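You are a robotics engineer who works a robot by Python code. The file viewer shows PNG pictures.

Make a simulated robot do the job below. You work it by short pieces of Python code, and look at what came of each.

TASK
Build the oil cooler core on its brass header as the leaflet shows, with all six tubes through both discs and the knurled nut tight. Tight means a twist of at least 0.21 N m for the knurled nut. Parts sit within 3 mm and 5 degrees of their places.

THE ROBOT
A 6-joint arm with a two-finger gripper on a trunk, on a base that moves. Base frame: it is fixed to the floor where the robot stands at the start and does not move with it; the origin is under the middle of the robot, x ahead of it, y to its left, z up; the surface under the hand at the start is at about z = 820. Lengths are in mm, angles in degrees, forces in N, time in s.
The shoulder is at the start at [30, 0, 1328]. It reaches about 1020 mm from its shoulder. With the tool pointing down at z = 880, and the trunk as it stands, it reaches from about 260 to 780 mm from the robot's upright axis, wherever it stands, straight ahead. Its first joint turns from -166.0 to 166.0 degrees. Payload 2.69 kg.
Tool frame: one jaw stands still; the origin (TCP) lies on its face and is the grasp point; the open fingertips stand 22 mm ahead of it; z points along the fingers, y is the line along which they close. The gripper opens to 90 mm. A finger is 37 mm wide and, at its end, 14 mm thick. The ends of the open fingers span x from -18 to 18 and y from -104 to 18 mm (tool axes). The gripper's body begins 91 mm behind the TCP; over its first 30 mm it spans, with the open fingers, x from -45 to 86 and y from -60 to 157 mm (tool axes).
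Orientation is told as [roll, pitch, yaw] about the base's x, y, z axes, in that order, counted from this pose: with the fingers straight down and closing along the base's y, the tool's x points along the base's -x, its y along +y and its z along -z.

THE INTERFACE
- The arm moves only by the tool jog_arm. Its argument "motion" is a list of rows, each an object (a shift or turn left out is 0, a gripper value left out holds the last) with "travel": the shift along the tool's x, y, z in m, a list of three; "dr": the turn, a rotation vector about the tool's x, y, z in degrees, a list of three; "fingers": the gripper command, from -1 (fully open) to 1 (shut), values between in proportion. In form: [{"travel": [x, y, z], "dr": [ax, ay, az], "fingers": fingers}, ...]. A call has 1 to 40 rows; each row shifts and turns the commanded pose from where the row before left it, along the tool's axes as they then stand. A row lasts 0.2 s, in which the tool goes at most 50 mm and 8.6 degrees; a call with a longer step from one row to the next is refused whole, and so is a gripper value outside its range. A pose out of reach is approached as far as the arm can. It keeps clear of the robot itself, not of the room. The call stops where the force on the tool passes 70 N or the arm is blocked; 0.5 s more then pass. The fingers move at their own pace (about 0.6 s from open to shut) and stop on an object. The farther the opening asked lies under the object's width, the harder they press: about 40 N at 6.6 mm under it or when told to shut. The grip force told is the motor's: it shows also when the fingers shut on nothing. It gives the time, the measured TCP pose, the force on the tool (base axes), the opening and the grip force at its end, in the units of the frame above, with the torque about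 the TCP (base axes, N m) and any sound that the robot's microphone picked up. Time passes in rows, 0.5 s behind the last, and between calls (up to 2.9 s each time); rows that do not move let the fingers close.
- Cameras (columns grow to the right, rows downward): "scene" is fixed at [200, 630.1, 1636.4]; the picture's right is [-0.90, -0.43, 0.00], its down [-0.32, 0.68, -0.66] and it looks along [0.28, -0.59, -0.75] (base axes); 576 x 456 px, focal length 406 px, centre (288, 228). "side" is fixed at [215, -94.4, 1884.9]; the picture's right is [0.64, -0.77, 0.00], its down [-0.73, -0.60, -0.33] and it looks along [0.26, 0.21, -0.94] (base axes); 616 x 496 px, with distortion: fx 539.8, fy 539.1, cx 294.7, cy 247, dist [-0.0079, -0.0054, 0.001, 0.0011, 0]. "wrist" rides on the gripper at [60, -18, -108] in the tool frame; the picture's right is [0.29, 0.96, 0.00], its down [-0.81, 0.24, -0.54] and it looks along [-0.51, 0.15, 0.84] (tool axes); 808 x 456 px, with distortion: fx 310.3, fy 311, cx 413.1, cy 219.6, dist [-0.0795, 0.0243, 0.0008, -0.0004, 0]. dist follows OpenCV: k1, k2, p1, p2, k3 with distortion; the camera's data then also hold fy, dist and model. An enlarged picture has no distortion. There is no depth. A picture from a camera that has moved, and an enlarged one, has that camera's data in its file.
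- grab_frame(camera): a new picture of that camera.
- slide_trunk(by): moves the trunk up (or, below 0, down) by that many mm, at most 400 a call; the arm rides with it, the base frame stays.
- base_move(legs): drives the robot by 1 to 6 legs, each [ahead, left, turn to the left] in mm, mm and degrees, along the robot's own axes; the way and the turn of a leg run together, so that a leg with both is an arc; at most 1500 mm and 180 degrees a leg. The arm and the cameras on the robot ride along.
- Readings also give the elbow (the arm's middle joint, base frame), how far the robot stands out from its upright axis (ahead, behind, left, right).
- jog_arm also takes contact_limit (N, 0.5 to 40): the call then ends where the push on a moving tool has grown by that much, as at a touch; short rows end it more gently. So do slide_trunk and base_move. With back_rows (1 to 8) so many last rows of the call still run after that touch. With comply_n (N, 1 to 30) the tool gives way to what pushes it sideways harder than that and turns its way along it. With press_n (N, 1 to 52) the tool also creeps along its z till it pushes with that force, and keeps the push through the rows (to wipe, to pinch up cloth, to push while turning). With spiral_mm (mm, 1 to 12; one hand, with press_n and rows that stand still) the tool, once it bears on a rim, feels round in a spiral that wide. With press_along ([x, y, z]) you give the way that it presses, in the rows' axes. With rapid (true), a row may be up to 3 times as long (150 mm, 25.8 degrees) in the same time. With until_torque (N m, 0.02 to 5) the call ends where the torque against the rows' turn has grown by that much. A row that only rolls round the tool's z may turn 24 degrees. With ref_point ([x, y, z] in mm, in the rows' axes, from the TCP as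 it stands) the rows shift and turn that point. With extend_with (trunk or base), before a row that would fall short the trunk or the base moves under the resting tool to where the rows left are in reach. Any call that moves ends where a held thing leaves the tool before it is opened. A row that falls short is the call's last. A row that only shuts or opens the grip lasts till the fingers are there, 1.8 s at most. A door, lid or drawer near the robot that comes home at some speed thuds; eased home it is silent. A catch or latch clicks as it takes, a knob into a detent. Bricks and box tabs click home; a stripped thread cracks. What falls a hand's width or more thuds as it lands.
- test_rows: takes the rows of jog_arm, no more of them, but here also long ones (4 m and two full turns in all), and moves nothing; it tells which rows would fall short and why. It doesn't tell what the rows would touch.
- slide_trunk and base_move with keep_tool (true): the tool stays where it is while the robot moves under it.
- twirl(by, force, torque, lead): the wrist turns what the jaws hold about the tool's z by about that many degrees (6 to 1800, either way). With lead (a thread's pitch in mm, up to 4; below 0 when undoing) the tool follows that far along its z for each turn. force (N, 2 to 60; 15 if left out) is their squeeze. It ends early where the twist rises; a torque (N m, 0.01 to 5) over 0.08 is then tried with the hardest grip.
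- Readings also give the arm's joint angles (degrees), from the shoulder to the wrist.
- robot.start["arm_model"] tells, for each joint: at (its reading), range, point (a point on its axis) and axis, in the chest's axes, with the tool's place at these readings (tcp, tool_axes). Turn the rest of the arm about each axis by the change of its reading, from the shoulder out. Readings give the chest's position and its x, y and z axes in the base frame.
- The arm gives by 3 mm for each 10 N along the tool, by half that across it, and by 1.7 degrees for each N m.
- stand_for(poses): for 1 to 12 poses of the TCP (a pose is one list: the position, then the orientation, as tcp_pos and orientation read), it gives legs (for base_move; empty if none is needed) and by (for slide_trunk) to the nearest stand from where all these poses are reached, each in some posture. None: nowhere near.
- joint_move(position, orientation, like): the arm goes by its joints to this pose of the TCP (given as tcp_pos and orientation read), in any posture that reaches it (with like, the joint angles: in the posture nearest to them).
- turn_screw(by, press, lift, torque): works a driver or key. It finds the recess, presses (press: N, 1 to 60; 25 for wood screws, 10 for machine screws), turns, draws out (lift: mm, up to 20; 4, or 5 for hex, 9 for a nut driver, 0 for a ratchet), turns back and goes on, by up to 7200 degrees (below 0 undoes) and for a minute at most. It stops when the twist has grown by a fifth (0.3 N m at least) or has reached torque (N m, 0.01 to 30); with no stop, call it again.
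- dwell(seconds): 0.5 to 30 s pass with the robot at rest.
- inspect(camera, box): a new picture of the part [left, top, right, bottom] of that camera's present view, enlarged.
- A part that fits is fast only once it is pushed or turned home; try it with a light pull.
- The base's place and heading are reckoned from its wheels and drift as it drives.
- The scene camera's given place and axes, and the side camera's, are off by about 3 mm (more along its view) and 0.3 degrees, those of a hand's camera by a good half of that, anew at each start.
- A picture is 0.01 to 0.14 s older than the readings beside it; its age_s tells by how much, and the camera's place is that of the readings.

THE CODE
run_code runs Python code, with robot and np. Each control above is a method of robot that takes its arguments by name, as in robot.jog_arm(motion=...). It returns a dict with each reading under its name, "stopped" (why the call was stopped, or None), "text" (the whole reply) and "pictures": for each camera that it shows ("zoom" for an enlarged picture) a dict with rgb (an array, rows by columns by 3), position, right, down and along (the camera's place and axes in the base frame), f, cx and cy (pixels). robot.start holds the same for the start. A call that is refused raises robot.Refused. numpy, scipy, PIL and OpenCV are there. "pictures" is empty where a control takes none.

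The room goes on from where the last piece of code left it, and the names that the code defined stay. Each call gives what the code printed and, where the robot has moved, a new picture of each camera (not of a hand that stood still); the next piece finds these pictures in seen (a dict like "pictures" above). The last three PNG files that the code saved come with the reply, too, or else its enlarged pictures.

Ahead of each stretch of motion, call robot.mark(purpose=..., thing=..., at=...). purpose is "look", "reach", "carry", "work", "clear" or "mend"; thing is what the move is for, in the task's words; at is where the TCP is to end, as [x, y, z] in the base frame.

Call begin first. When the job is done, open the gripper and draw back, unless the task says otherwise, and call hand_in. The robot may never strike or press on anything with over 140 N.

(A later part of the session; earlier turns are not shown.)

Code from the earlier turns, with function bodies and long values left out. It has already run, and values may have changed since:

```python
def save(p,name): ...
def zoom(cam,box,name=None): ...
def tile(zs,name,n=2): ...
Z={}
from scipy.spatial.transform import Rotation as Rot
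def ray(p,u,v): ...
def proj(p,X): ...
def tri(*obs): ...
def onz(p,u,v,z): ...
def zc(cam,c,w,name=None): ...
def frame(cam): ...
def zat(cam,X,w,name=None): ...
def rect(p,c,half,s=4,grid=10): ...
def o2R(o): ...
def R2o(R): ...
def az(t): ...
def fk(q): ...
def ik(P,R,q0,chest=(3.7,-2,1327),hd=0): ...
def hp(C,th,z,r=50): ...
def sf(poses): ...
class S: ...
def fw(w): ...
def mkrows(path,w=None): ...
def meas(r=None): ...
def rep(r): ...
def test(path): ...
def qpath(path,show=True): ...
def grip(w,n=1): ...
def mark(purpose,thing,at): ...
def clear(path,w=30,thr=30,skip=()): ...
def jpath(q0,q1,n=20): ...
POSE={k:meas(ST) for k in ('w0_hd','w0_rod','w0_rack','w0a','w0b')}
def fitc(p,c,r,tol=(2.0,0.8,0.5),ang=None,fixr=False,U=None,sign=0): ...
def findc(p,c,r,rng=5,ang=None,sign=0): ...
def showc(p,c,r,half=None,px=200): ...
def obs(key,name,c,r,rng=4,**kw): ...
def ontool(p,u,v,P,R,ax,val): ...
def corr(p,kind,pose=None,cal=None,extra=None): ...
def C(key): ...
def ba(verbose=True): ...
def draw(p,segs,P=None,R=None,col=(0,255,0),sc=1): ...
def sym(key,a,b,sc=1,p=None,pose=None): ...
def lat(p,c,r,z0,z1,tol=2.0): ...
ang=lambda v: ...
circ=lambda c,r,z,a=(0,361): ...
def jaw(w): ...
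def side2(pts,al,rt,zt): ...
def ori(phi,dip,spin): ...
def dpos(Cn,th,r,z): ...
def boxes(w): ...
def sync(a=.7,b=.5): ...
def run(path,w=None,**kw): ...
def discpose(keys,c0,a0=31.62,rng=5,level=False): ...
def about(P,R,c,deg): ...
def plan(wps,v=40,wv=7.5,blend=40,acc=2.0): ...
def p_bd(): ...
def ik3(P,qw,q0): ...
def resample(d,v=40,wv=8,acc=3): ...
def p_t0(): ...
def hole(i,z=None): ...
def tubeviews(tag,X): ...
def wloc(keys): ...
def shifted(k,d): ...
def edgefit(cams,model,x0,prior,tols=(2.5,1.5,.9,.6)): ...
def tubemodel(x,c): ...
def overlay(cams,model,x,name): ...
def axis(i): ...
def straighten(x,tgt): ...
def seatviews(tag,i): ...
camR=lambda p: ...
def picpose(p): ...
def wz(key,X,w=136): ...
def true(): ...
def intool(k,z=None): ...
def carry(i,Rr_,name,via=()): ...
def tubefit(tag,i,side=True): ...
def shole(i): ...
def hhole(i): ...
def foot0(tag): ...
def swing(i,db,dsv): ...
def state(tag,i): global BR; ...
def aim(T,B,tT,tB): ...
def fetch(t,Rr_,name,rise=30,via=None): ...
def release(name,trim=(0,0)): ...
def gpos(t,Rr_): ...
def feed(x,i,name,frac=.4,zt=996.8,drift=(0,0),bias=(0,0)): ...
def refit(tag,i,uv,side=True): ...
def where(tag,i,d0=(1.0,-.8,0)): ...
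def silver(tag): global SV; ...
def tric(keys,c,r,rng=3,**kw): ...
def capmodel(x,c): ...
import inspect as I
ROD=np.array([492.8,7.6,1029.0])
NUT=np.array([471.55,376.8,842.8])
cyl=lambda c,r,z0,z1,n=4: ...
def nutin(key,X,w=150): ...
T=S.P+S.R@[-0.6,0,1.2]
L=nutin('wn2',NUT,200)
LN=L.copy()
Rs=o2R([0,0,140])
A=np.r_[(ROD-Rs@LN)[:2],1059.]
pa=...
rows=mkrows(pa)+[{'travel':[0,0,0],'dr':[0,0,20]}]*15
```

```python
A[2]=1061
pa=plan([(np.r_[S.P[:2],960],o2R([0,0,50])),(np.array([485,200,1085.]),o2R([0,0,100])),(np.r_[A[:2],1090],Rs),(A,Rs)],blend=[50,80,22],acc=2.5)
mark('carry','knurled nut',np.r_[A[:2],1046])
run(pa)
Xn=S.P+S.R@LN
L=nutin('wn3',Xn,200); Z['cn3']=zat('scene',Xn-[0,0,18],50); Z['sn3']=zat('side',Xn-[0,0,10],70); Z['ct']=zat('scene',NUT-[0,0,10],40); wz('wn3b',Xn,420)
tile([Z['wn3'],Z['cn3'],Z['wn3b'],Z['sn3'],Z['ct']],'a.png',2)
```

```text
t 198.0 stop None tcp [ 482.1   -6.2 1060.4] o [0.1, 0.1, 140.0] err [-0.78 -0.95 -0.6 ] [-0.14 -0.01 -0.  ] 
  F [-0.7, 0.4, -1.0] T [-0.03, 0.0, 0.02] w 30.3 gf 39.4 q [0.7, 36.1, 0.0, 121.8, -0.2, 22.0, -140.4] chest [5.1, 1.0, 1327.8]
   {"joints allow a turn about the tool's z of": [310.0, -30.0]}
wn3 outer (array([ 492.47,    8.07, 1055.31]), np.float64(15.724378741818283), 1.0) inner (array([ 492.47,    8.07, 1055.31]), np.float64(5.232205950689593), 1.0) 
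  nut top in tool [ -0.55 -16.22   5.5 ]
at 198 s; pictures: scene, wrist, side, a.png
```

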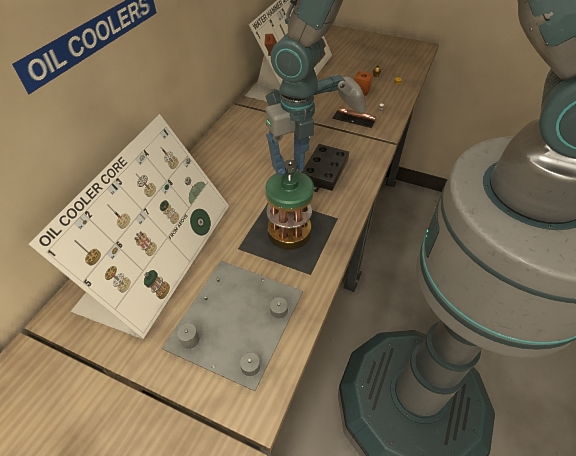

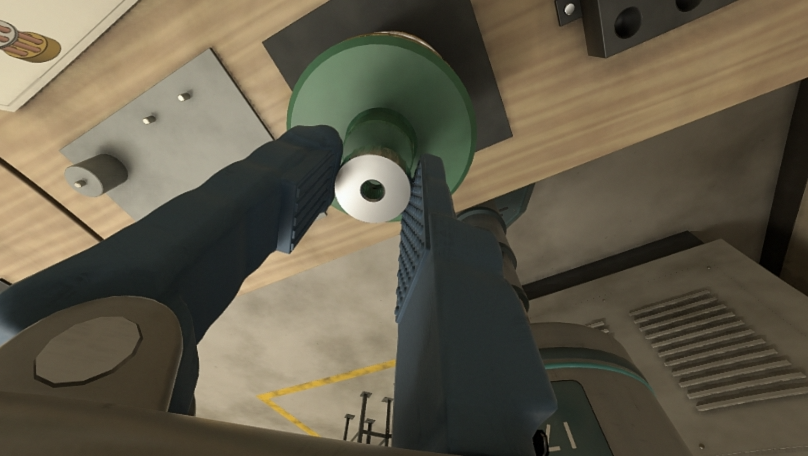

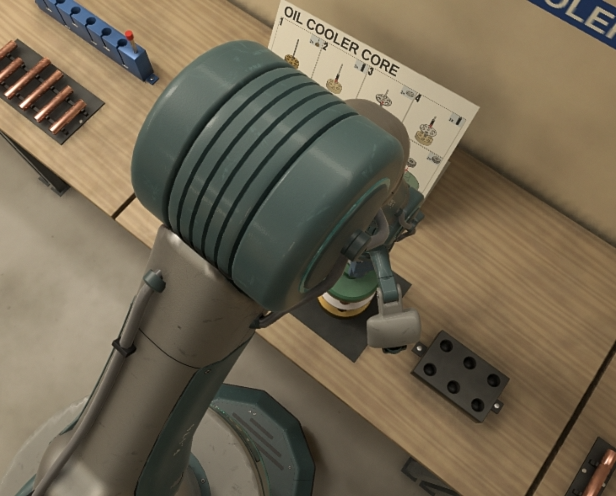

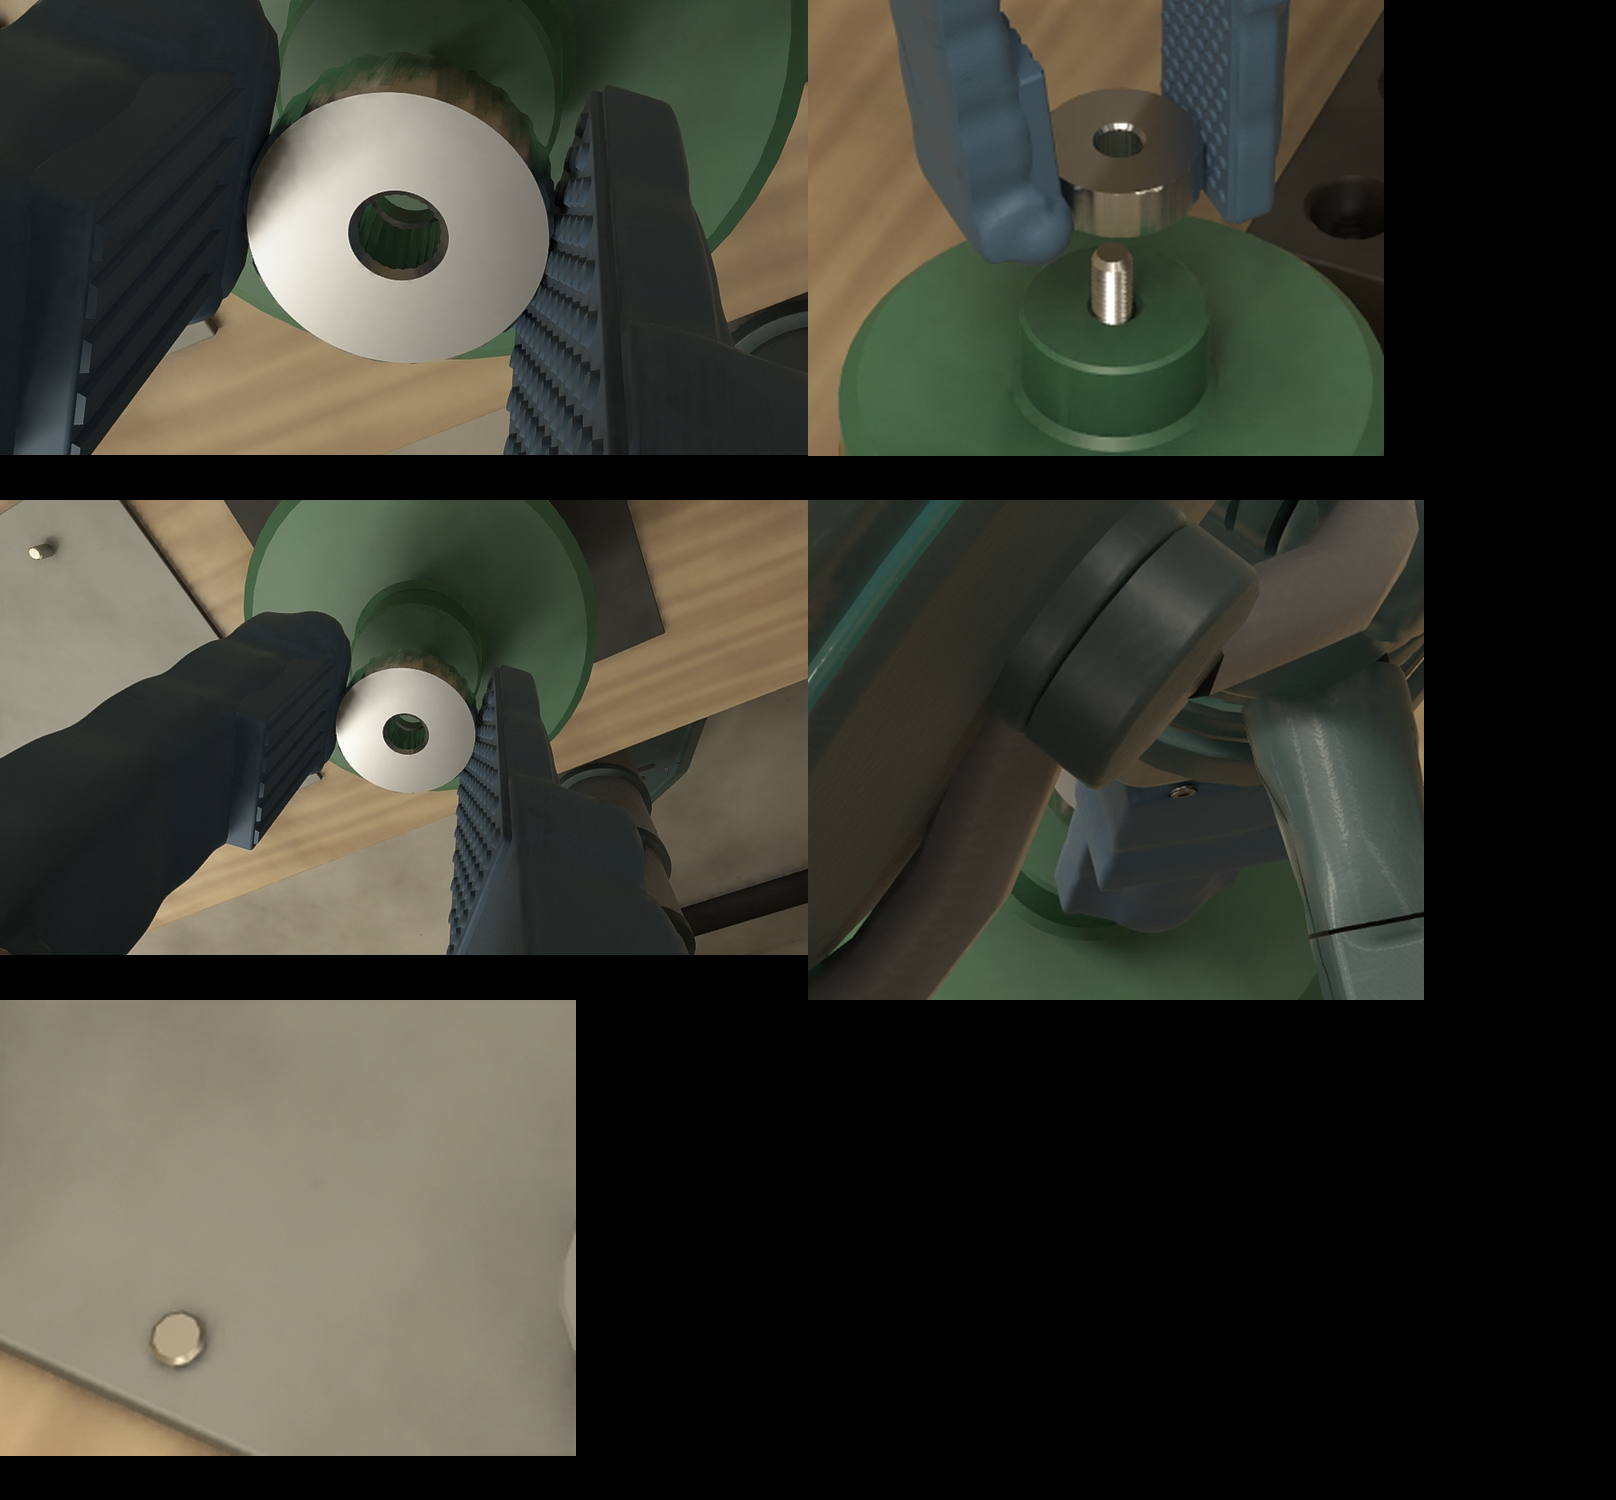

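```python
LN=np.array([-0.6,-16.22,5.6])
def align(tag,zt):
    Xn=np.r_[ROD[:2],zt]; Z['c'+tag]=zat('scene',Xn-[0,0,14],50); p=C('c'+tag)
    b=fitc(p,findc(p,Xn,5.17,3),5.17,(1,.6,.4)); a=fitc(p,b[0],15.53,(1,.6,.4)); print('scene nut',a,b)
    return p,a,b
p,a,b=align('a1',1054.9)
print('rod',fitc(p,findc(p,ROD,3,2),3,(.8,.5,.4)),lat(p,ROD,4,1019,1026,1))
print('boss',fitc(p,findc(p,[492.2,7.8,1015.3],18,3),18,(.6,.4),ang=(60,170)),lat(p,ROD,19,1000,1012,1.5))
print('nut lat',lat(p,ROD,16,1044,1053,1.5))
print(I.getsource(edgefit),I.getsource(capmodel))
Z['cl']=zc('scene',(196,186),50)
tile([Z['cl'],draw(p,[circ(a[0],a[1],a[0][2]),circ(ROD,3,1029)])],'a.png',2)
```

```text
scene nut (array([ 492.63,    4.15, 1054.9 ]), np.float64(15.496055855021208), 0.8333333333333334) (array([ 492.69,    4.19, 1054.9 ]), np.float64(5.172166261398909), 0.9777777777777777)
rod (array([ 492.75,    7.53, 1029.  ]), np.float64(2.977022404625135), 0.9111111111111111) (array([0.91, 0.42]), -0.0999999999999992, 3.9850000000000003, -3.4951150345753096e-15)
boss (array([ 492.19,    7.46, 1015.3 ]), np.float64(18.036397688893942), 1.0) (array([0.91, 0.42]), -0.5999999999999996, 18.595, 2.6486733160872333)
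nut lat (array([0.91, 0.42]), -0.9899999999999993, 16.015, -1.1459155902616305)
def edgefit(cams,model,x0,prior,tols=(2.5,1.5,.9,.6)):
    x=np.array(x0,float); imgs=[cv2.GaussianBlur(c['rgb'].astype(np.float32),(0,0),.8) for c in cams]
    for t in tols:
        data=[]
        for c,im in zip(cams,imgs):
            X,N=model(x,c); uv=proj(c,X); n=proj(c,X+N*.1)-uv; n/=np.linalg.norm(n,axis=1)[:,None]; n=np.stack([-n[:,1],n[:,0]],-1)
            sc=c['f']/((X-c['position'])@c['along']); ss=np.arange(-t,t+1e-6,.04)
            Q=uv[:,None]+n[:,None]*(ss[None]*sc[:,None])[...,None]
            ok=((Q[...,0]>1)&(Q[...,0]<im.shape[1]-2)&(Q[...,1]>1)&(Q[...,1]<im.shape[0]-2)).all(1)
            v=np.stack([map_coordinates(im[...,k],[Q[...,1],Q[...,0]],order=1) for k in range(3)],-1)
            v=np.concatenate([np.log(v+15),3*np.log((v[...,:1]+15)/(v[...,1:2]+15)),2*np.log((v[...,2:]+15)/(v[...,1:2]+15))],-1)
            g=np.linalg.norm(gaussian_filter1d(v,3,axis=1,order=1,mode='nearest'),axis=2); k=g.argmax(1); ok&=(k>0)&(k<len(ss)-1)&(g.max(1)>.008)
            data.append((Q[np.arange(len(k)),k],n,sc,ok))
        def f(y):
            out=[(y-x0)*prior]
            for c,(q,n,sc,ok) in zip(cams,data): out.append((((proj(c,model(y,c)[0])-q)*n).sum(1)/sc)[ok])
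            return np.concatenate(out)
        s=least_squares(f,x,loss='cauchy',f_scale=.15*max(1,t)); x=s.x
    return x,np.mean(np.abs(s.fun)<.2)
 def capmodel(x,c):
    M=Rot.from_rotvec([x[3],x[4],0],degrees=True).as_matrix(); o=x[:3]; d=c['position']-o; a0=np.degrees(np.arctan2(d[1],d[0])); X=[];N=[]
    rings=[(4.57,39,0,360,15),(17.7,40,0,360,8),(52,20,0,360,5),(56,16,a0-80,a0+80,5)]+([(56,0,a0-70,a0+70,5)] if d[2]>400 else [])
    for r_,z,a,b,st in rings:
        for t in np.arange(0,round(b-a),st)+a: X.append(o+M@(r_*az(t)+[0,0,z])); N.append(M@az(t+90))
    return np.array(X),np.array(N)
at 198 s; pictures: a.png
```

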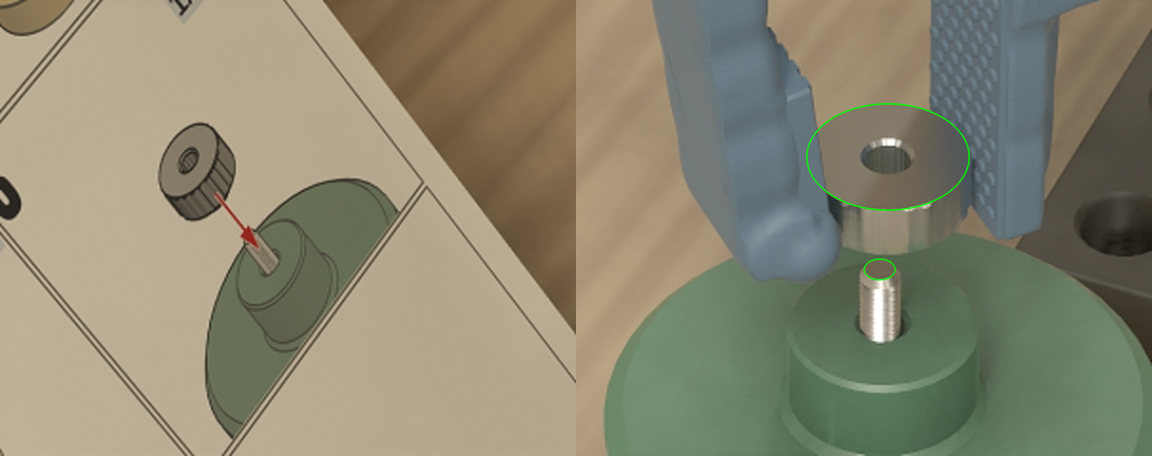

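```python
CAP=np.array([492.2,7.55,975.3])
xs=edgefit([C('cc'),C('sc')],capmodel,np.r_[CAP,0,0],np.array([0,0,0,1,1.]));print('cap (fixed cams)',xs)
print('rod',tric(['cc','sc'],ROD,3,2))
print('rim',fitc(C('sc'),xs[0][:3]+[0,0,20],52,(1,.6,.4)))
CAP=xs[0][:3]
def capw(key):
    wz(key,CAP+[0,0,25],400); p=C(key); P,R=POSE[key]
    c=findc(p,CAP+[0,0,20],52,5); f=fitc(p,c,52,(1.2,.7,.4)); cp=np.array(p['position']); cc=cp+(f[0]-cp)*52/f[1]
    print(key,'rim',f,'scaled',cc,'pose',P,R2o(R)); N=P+R@LN
    print('  nut world (no scale)',N+CAP+[0,0,20]-f[0],' (scaled)',N+CAP+[0,0,20]-cc); return p,f
p,f=capw('wc1'); tile([draw(p,[circ(f[0],f[1],f[0][2])])],'a.png',1)
```

```text
cap (fixed cams) (array([492.2 ,   7.63, 975.22,  -0.02,  -0.15]), np.float64(0.6923076923076923))
   cc [ 492.77    7.65 1029.  ] 2.98 0.97
   sc [ 492.74    7.58 1029.  ] 3.0 1.0
rod (array([ 492.73,    7.63, 1028.95]), [0.02, 0.02])
rim (array([492.17,   7.62, 995.22]), np.float64(51.99473202399776), 1.0)
wc1 rim (array([492.85,  10.19, 995.22]), np.float64(52.14007388391308), 0.7666666666666667) scaled [492.98  10.08 995.69] pose [ 483.04   -5.18 1062.23] [  0.    -0.03 139.95]
  nut world (no scale) [ 492.36    5.07 1056.63]  (scaled) [ 492.24    5.18 1056.16]
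at 198 s; pictures: a.png
```

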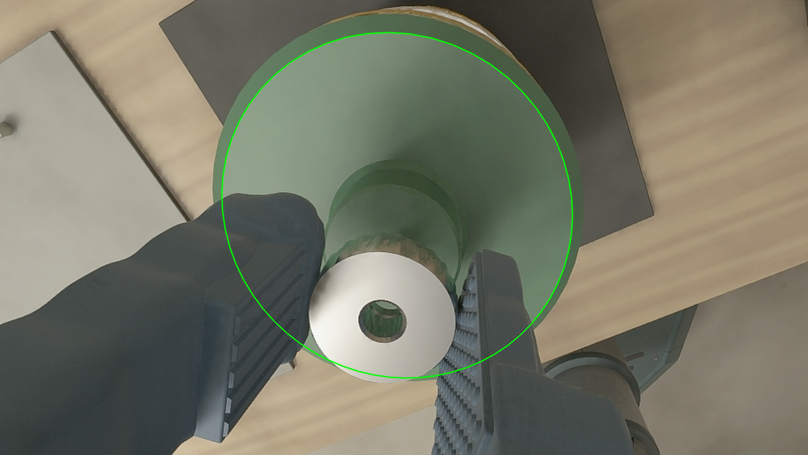

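```python
p=C('wj'); P,R=POSE['wj']; f=fitc(p,findc(p,[492.2,7.6,1015.3],18,3),18,(.6,.4)); cp=np.array(p['position']); print('cap in tool earlier',f,R.T@(cp+(f[0]-cp)*18.03/f[1]-P))
ROD=np.array([492.75,7.62,1029.0])
mark('carry','knurled nut',S.P+[0.55,2.3,-13])
T=S.P+[0.55,2.3,-8.5]
run(plan([(T,None)],v=5,acc=1))
def both(tag):
    wz('w'+tag,CAP+[0,0,25],440); p=C('w'+tag); P,R=POSE['w'+tag]
    c=findc(p,CAP+[0,0,20],52,5); f=fitc(p,c,52,(1.2,.7,.4)); cp=np.array(p['position']); cc=cp+(f[0]-cp)*52/f[1]
    N=P+R@LN+CAP+[0,0,20]-cc; print('wrist: nut',N,'q',f[1:])
    p,a,b=align(tag,N[2]); return N
N=both('a2'); tile([Z['wa2'],Z['ca2']],'a.png',2)
```

```text
cap in tool earlier (array([ 489.21,    8.71, 1015.3 ]), np.float64(18.08836178707695), 0.2777777777777778) [  0.79 -20.1    2.13]
t 199.1 stop None tcp [ 483.1   -2.9 1053.2] o [0.1, 0.1, 140.0] err [-0.33  0.05  0.7 ] [-0.14 -0.01 -0.  ] 
  F [0.5, 0.9, -1.4] T [-0.02, 0.0, -0.03] w 30.3 gf 39.0 q [0.3, 37.2, 0.0, 121.7, -0.2, 21.1, -140.0] chest [5.2, 1.1, 1327.7]
   {"joints allow a turn about the tool's z of": [310.0, -30.0]}
wrist: nut [ 492.16    8.81 1048.  ] q (np.float64(51.7599921247622), 0.8444444444444444)
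scene nut (array([ 491.77,    9.11, 1048.  ]), np.float64(15.462555881842427), 0.8222222222222222) (array([ 491.88,    9.16, 1048.  ]), np.float64(5.1608119829536685), 0.9444444444444444)
at 199 s; pictures: scene, wrist, side, a.png
```

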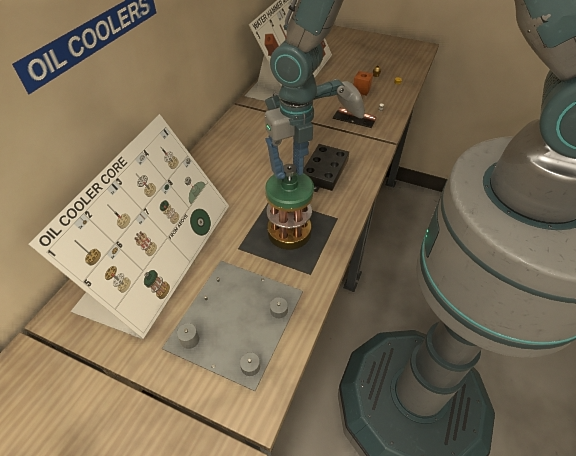

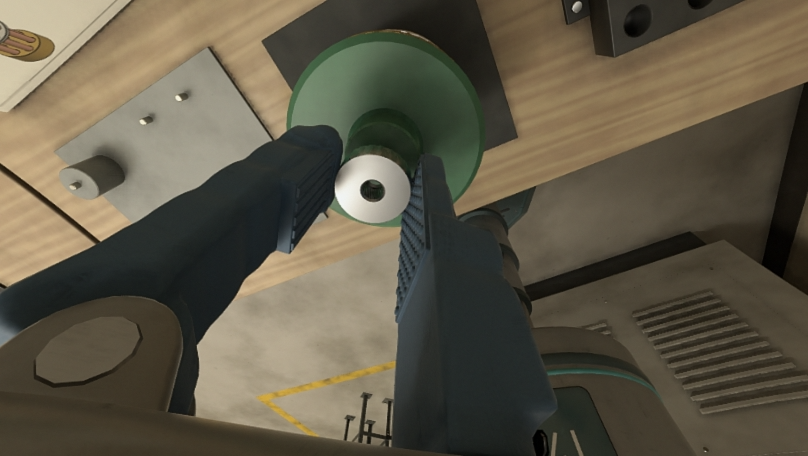

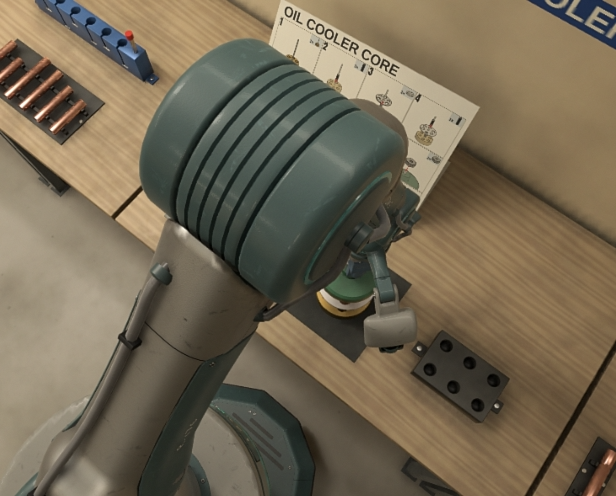

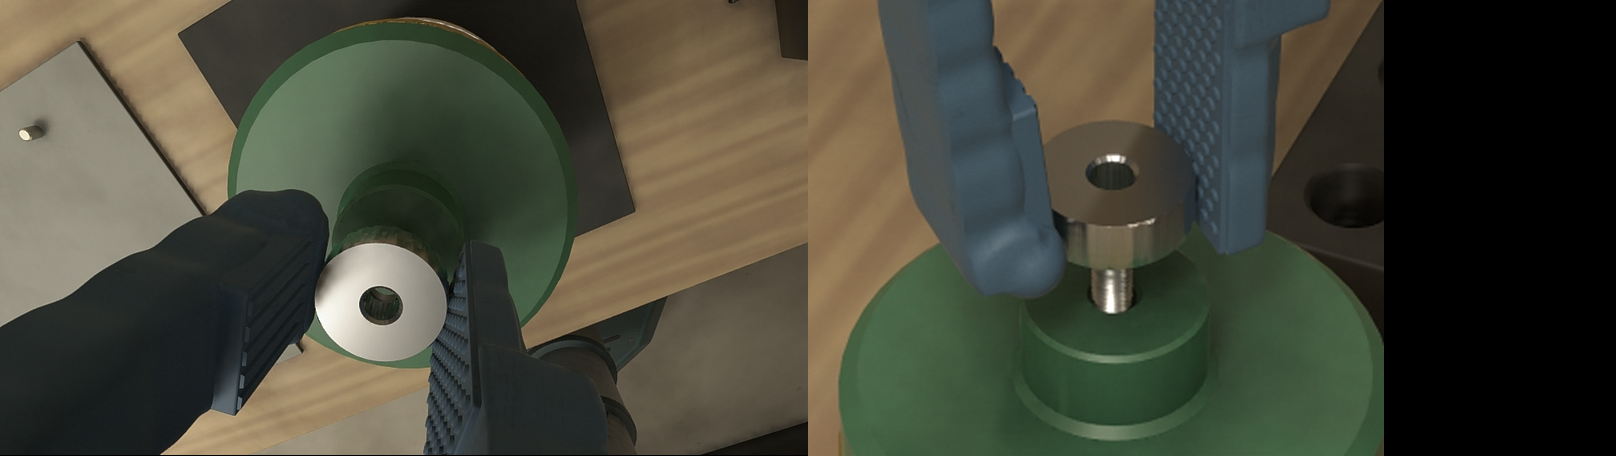

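```python
P1=S.P+[0.4,-0.3,0]
pa=[(P1-[0,0,d],S.R) for d in np.arange(1.0,8.1,0.7)]
r=run(pa,contact_limit=3.5)
print(S.P)
N=both('a3'); L=nutin('wn4',N,200); tile([Z['wn4'],Z['ca3']],'a.png',2)
```

```text
t 201.0 stop stopped in row 7: the force on the tool changed by as much as was asked; the commanded pose now lies on the row's line, as far along as the tool got tcp [ 482.4   -3.  1048.2] o [0.1, 0.1, 139.9] err [-1.43  0.25  3.7 ] [-0.14 -0.01 -0.1 ] 
  F [0.9, 0.0, 1.2] T [-0.01, -0.01, -0.03] w 30.3 gf 38.7 q [0.3, 37.8, 0.0, 121.6, -0.3, 20.5, -140.0] chest [5.2, 0.9, 1327.8]
   {"joints allow a turn about the tool's z of": [310.0, -30.0], 'stopped in row 7': "the force on the tool changed by as much as was asked; the commanded pose now lies on the row's line, as far along as the tool got"}
[ 483.83   -3.25 1048.2 ]
wrist: nut [ 492.61    8.01 1042.22] q (np.float64(51.94589475653553), 0.8)
scene nut (array([ 492.92,    6.92, 1042.22]), np.float64(15.505397120550304), 0.7555555555555555) (array([ 492.98,    6.94, 1042.22]), np.float64(5.18087967953474), 0.9444444444444444)
wn4 outer (array([ 493.23,    9.55, 1042.22]), np.float64(15.514216847259542), 1.0) inner (array([ 493.24,    9.54, 1042.22]), np.float64(5.161718775165566), 1.0) 
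  nut top in tool [ -0.59 -16.2    5.55]
at 201 s; pictures: scene, wrist, side, a.png
```

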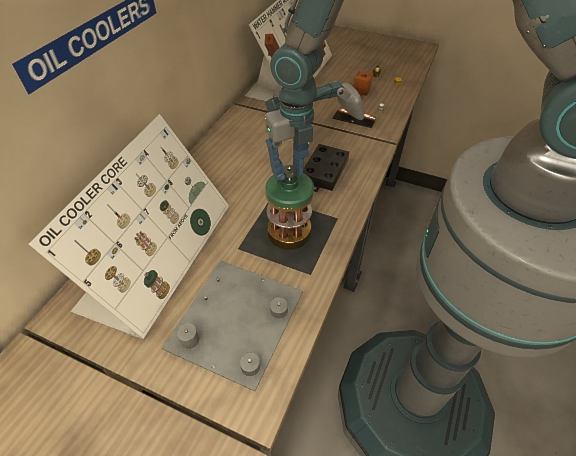

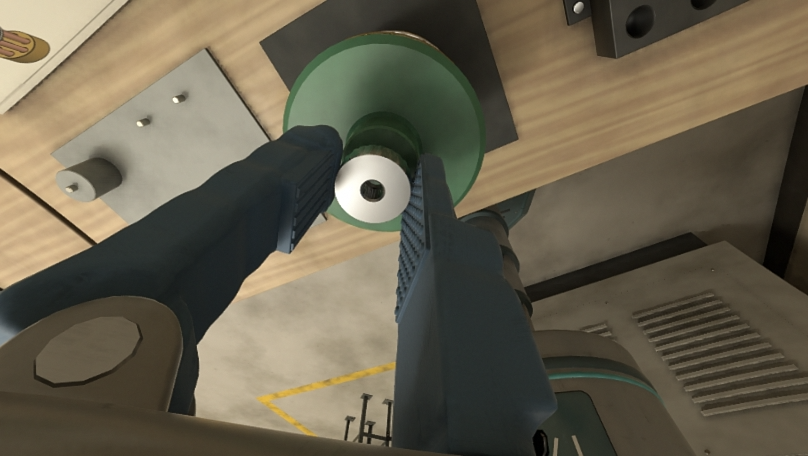

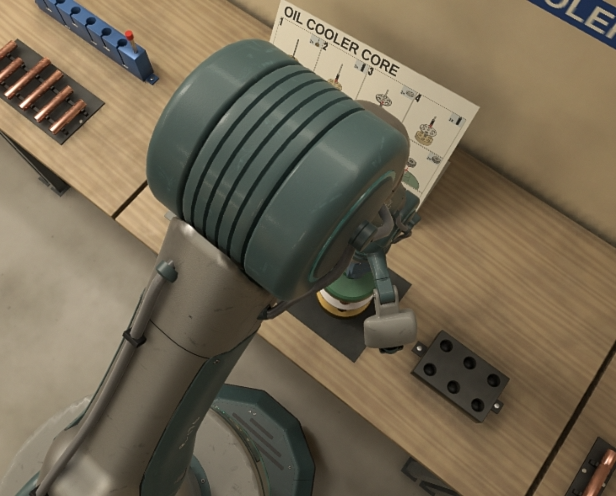

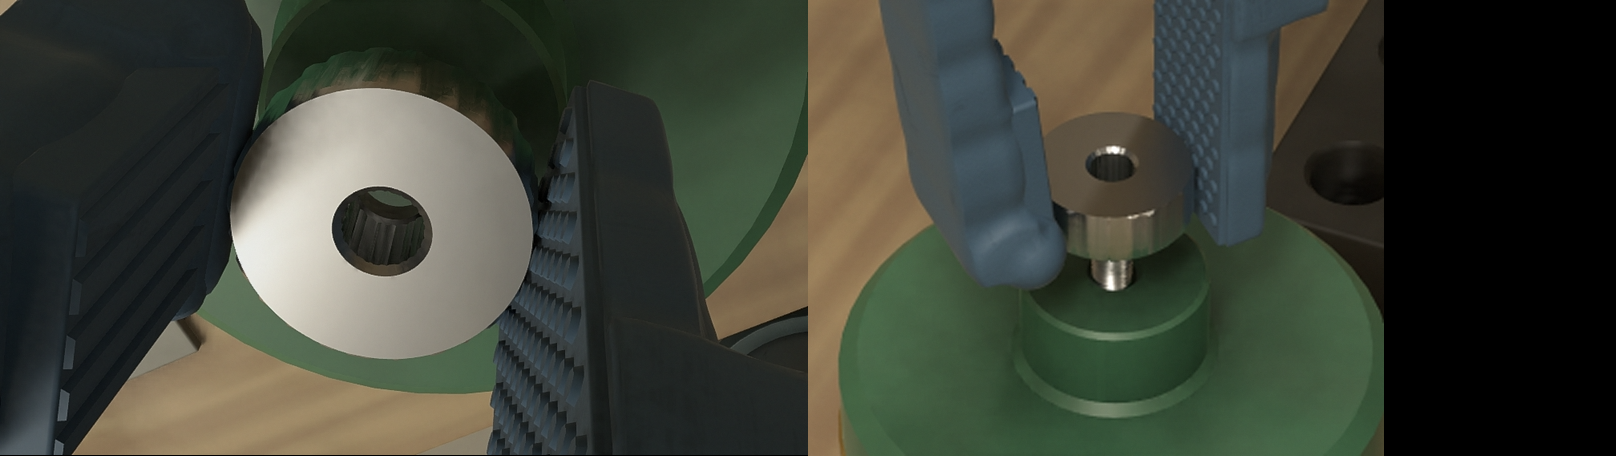

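```python
REF=np.array([-0.3,-15.1,14.])
def turn(degs,dz=0,w=None,**kw):
    rows=[{'travel':[0,0,float(dz*d/360/1000)],'dr':[0,0,float(d)]} for d in degs]
    if w is not None:
        for i,row in enumerate(rows): row['fingers']=fw(w(i,len(rows)) if callable(w) else w)
    r=robot.jog_arm(motion=rows,ref_point=[float(x) for x in REF],**kw); S.last=r
    c=S.P+S.R@REF; Rn_=S.R@Rot.from_euler('z',sum(degs),degrees=True).as_matrix()
    if r['stopped']: Rn_=o2R([0,0,r['orientation'][2]])
    S.P,S.R=c-Rn_@REF+Rn_[:,2]*dz*sum(degs)/360,Rn_; rep(r); return r
degs=[5,8,10]+[12.5]*21+[9,5.5]; print(sum(degs))
c=S.P+S.R@REF; Re=S.R@Rot.from_euler('z',sum(degs),degrees=True).as_matrix()
mark('work','knurled nut',c-Re@REF-[0,0,1])
r=turn(degs,press_n=4,until_torque=0.25)
N=both('a4'); L=nutin('wn5',N,200); tile([Z['wn5'],Z['ca4']],'a.png',2)
```

```text
300.0
Traceback (most recent call last):
  File "code104", line 13, in <module>
    r=turn(degs,press_n=4,until_torque=0.25)
  File "code104", line 6, in turn
    r=robot.jog_arm(motion=rows,ref_point=[float(x) for x in REF],**kw); S.last=r
Refused: row 3 steps farther than a row can; nothing moved
at 201 s; pictures: scene, wrist, side
```

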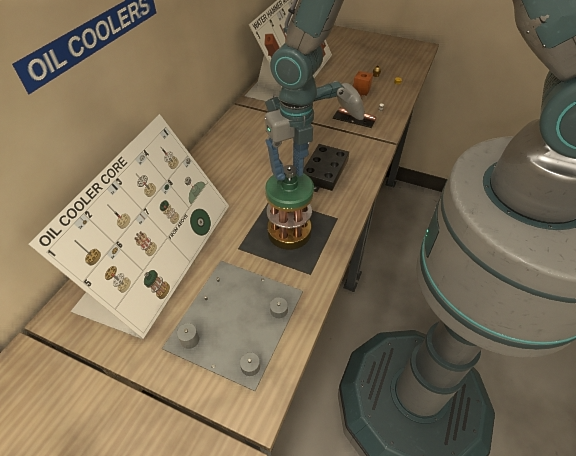

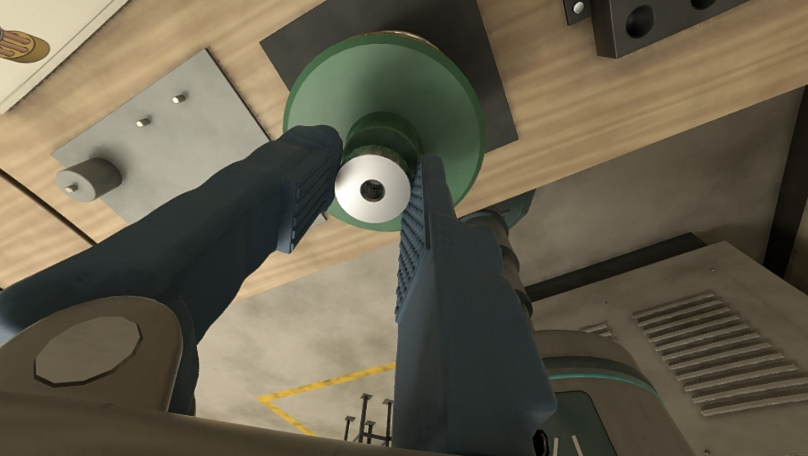

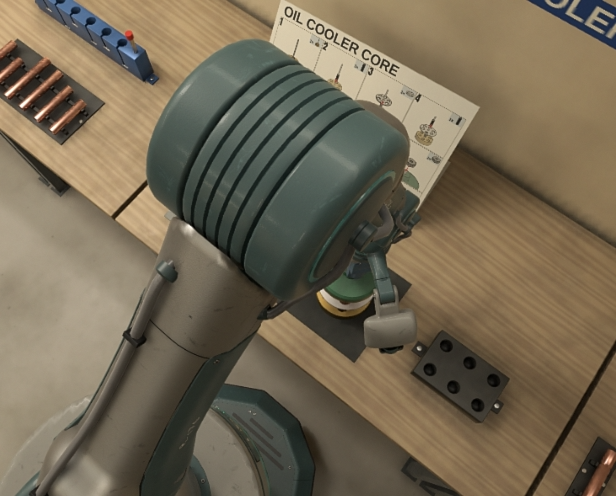

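```python
degs=[4,7]+[8.4]*33+[7,4]; print(sum(degs))
mark('work','knurled nut',c-Re@REF-[0,0,1])
r=turn(degs,press_n=4,until_torque=0.25)
N=both('a4'); L=nutin('wn5',N,200); tile([Z['wn5'],Z['ca4']],'a.png',2)
```

```text
299.2
t 208.8 stop None tcp [ 499.2   -5.  1040. ] o [0.0, 0.2, -159.5] err [ 0.25  0.5  -8.2 ] [ 0.07 -0.19 -0.3 ] 
  F [2.1, -2.7, 3.4] T [0.01, 0.01, -0.01] w 30.3 gf 39.1 q [0.7, 39.8, 0.0, 118.8, 0.1, 21.0, 158.7] chest [5.5, 0.6, 1327.8]
   {"joints allow a turn about the tool's z of": [10.0, -330.0]}
wrist: nut [ 492.96    7.65 1034.92] q (np.float64(52.33997015813194), 0.8444444444444444)
scene nut (array([ 494.89,   10.11, 1034.92]), np.float64(15.831271788017531), 0.6333333333333333) (array([ 494.35,    9.99, 1034.92]), np.float64(5.130934812341162), 0.7333333333333333)
wn5 outer (array([ 491.81,    9.04, 1034.92]), np.float64(15.656793789744713), 0.9222222222222223) inner (array([ 491.84,    9.05, 1034.92]), np.float64(5.21513516925223), 0.9777777777777777) 
  nut top in tool [ -0.57 -16.19   5.67]
at 209 s; pictures: scene, wrist, side, a.png
```

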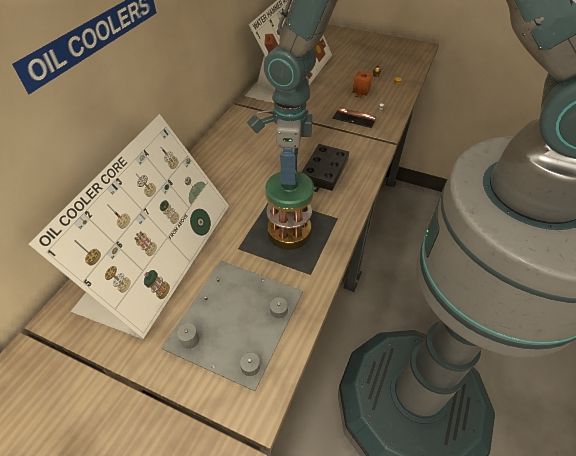

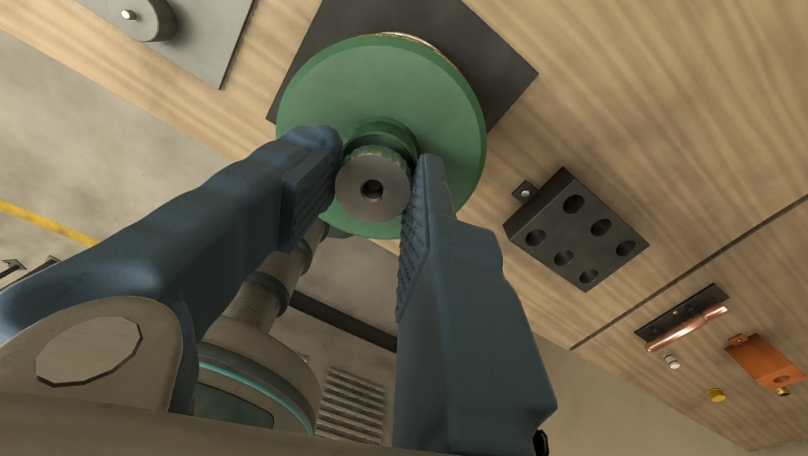

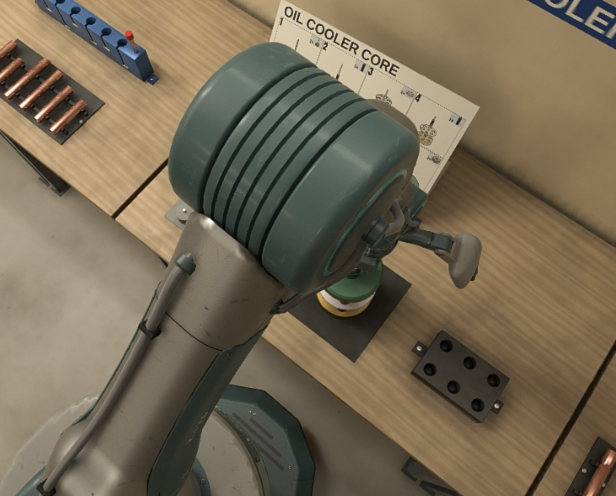

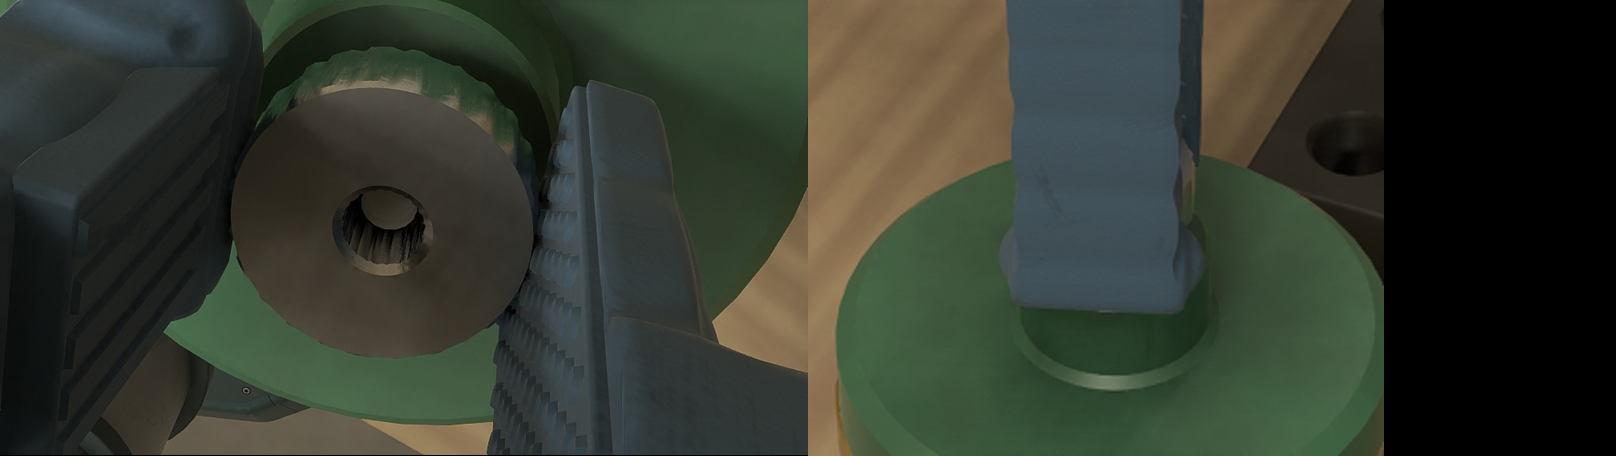

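```python
S.P[2]=1039.3
def depth(key,X,d0):
    wz(key,X,140); p=C(key); P,R=POSE[key]; cp=np.array(p['position'])
    c=findc(p,X,15.53,5); a=fitc(p,c,15.53,(1.2,.6,.4)); top=cp+(a[0]-cp)*15.53/a[1]
    g=top-[0,0,d0]; f=fitc(p,findc(p,g,3,1.5),3,(.6,.4,.3),fixr=True)
    v=f[0]-cp; t=(top[:2]-cp[:2])@v[:2]/(v[:2]@v[:2]); Q=cp+t*v
    print(key,'nut in tool',R.T@(top-P),'q',round(a[2],2),'rod tip depth',round(top[2]-Q[2],2),'side',Q[:2]-top[:2],'q',round(f[2],2))
    return draw(p,[circ(top,15.53,top[2]),circ(Q,3,Q[2])])
im=depth('wd1',np.r_[ROD[:2],1034.8],5.8)
Z['cb']=zat('scene',[492.8,7.6,930],130); Z['cc2']=zat('scene',[492.8,7.6,1005],60)
print(fitc(C('cc2'),CAP+[0,0,20],52,(1,.6,.4)))
tile([im,Z['cb']],'a.png',2)
```

```text
wd1 nut in tool [ -0.59 -16.19   5.72] q 0.9 rod tip depth 6.44 side [ 0.01 -0.03] q 0.81
(array([492.17,   7.6 , 995.22]), np.float64(52.0659845630884), 0.8555555555555555)
at 209 s; pictures: a.png
```

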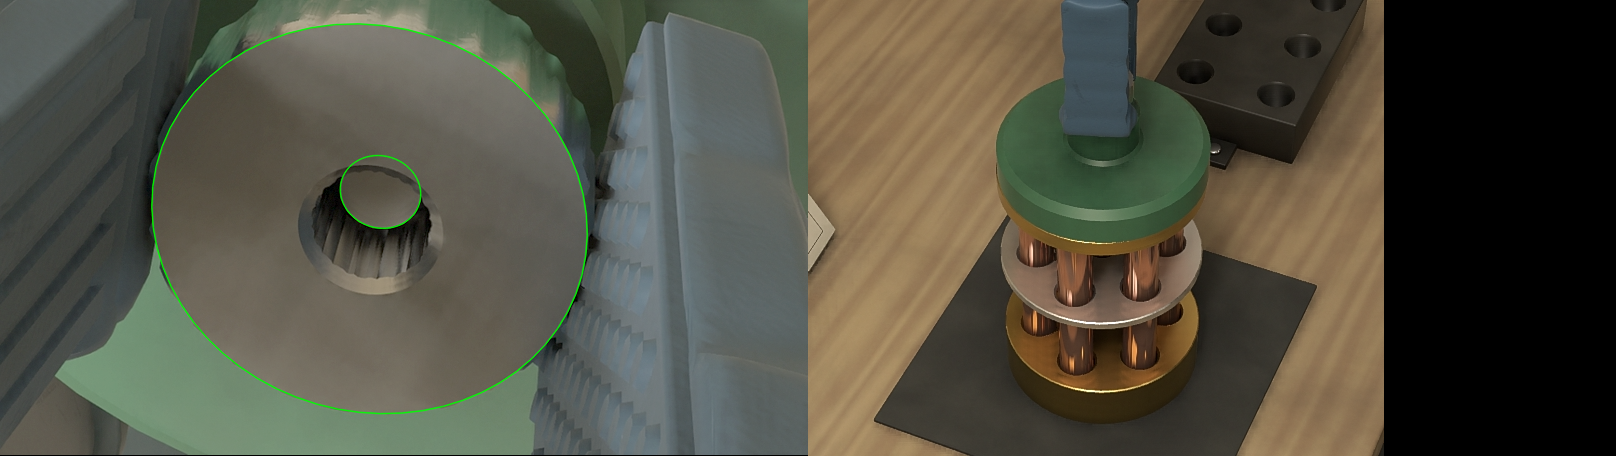

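```python
mark('work','knurled nut',np.r_[S.P[:2],1039.3])
r=robot.twirl(by=360,force=15,torque=0.3,lead=1.0); S.last=r; print(r['text']); S.P,S.R=meas(r)
im=depth('wd2',np.r_[ROD[:2],1034.2],5.2); Z['cb2']=zat('scene',[492.8,7.6,930],130); Z['cc3']=zat('scene',[492.8,7.6,1005],60)
print(fitc(C('cc3'),CAP+[0,0,20],52,(1,.6,.4)))
tile([im,Z['cb2'],Z['cc3']],'a.png',2)
```

```text
clock: 222.3
tcp_pos: [498.8, -5.3, 1039.6]
orientation: [0.7, -0.6, -149.0]
ft_force: [-2.6, 2.3, 0.1]
torque: [-0.03, -0.02, 0.03]
gripper_width: 30.3
grasp_force: 40.0
joint angles: [0.3, 39.9, 0.0, 118.6, -2.4, 21.5, 150.9]
elbow: [321.4, -0.3, 1614.6]
trunk travel left (down, up): [-397.0, 143.0]
robot x, y, heading: [-2.1, -1.4, 0.0]
stands out: [614.0, 270.0, 270.0, 270.0]
chest position: [5.1, 1.3, 1327.7]
chest axes: [[1.0, 0.0, -0.003], [0.0, 1.0, -0.0001], [0.003, 0.0001, 1.0]]
fingers rolled: 10.0
strokes: 3
stopped: the arm has no room for the strokes
wd2 nut in tool [  2.8  -16.07   4.98] q 0.91 rod tip depth 6.49 side [ 0. -0.] q 0.9
(array([492.65,   7.53, 995.22]), np.float64(52.03402562049024), 0.8777777777777778)
at 222 s; pictures: scene, wrist, side, a.png
```

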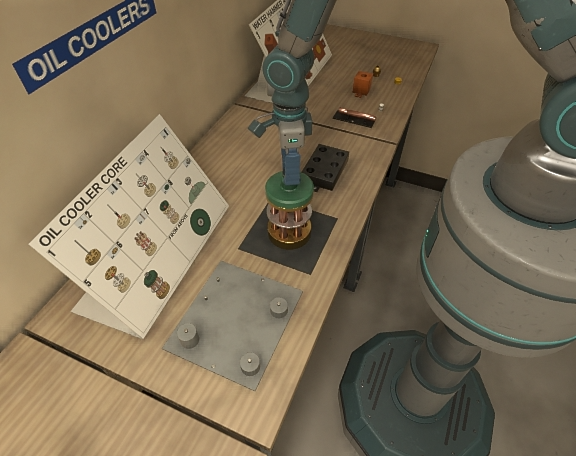

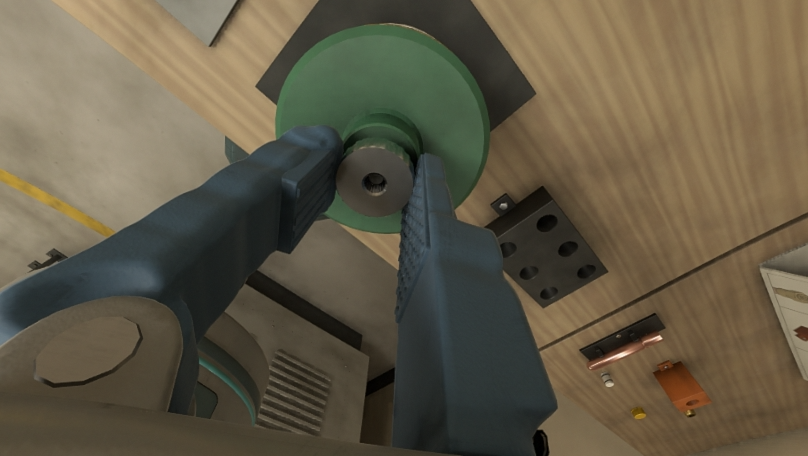

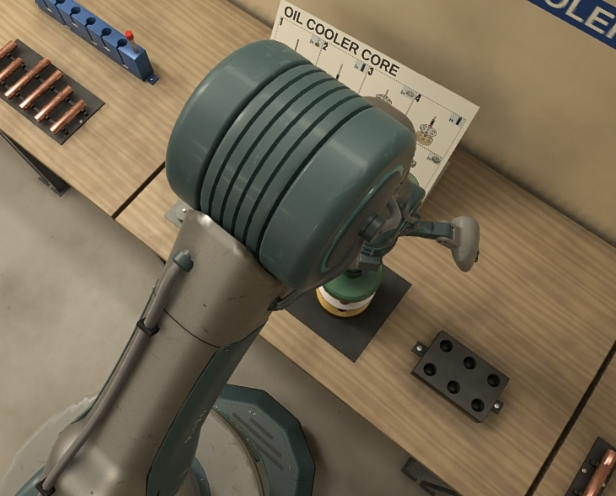

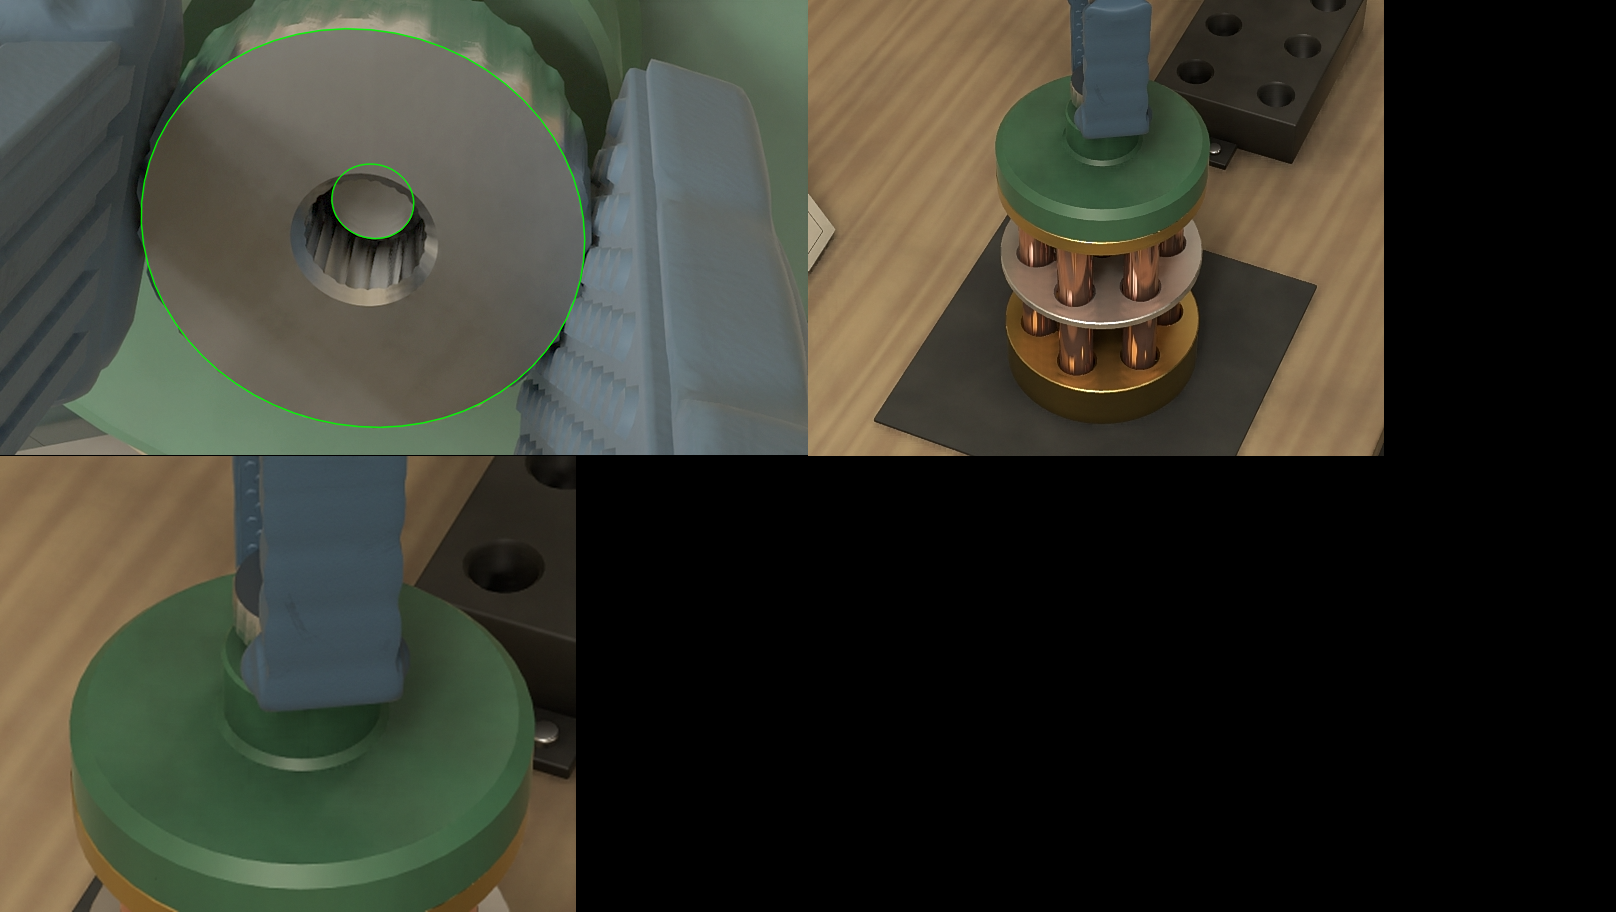

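```python
S.P=np.array([499.3,-6.2,1039.9]); S.R=o2R([0.65,-0.7,-148.9])
PIV=np.array([493.4,8.2]); ZH=1041.4
def around(yaw,off,z):
    R=o2R([0,0,yaw]); return np.r_[PIV-(R@[REF[0],REF[1]-off,0])[:2],z],R
def yaws(a,b,step,acc=2):
    n=1
    while True:
        k=np.arange(n)+.5; sp=np.minimum(1,np.minimum(k,n-k)/acc)
        if sp.sum()*step>=abs(b-a): break
        n+=1
    return a+np.cumsum(sp)/sp.sum()*(b-a)
ys=yaws(-148.9,155,8.45,1.5); n=len(ys)
pa=[(S.P,S.R)]+[around(y,min(5.5,3+2.5*i,3.5+1.0*(n-1-i)),ZH) for i,y in enumerate(ys)]
test(pa)
mark('work','knurled nut',pa[-1][0])
r=run(pa,42,contact_limit=6)
im=depth('wd3',np.r_[ROD[:2],1035.4],6.4); Z['cc4']=zat('scene',[492.8,7.6,1015],60)
print(fitc(C('cc4'),CAP+[0,0,20],52,(1,.6,.4)))
tile([im,Z['cc4']],'a.png',2)
```

```text
39 rows; max 4.704149504814297 8.288181818181855
every row is in reach
t 230.7 stop None tcp [ 485.1   -9.6 1042.3] o [-0.3, -0.1, 155.0] err [-0.71 -0.82  0.9 ] [ 0.31 -0.04 -0.  ] 
  F [-0.1, -0.8, 0.2] T [0.05, 0.0, 0.01] w 42.5 gf 0.2 q [1.4, 38.8, 0.0, 121.0, 0.9, 19.9, -157.2] chest [5.3, 1.0, 1327.7]
   {"joints allow a turn about the tool's z of": [330.0, -10.0]}
wd3 nut in tool [ -1.77 -20.59   7.51] q 0.91 rod tip depth 6.37 side [-0.01 -0.02] q 0.8
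(array([492.57,   7.57, 995.22]), np.float64(51.99665521680619), 0.8888888888888888)
at 231 s; pictures: scene, wrist, side, a.png
```

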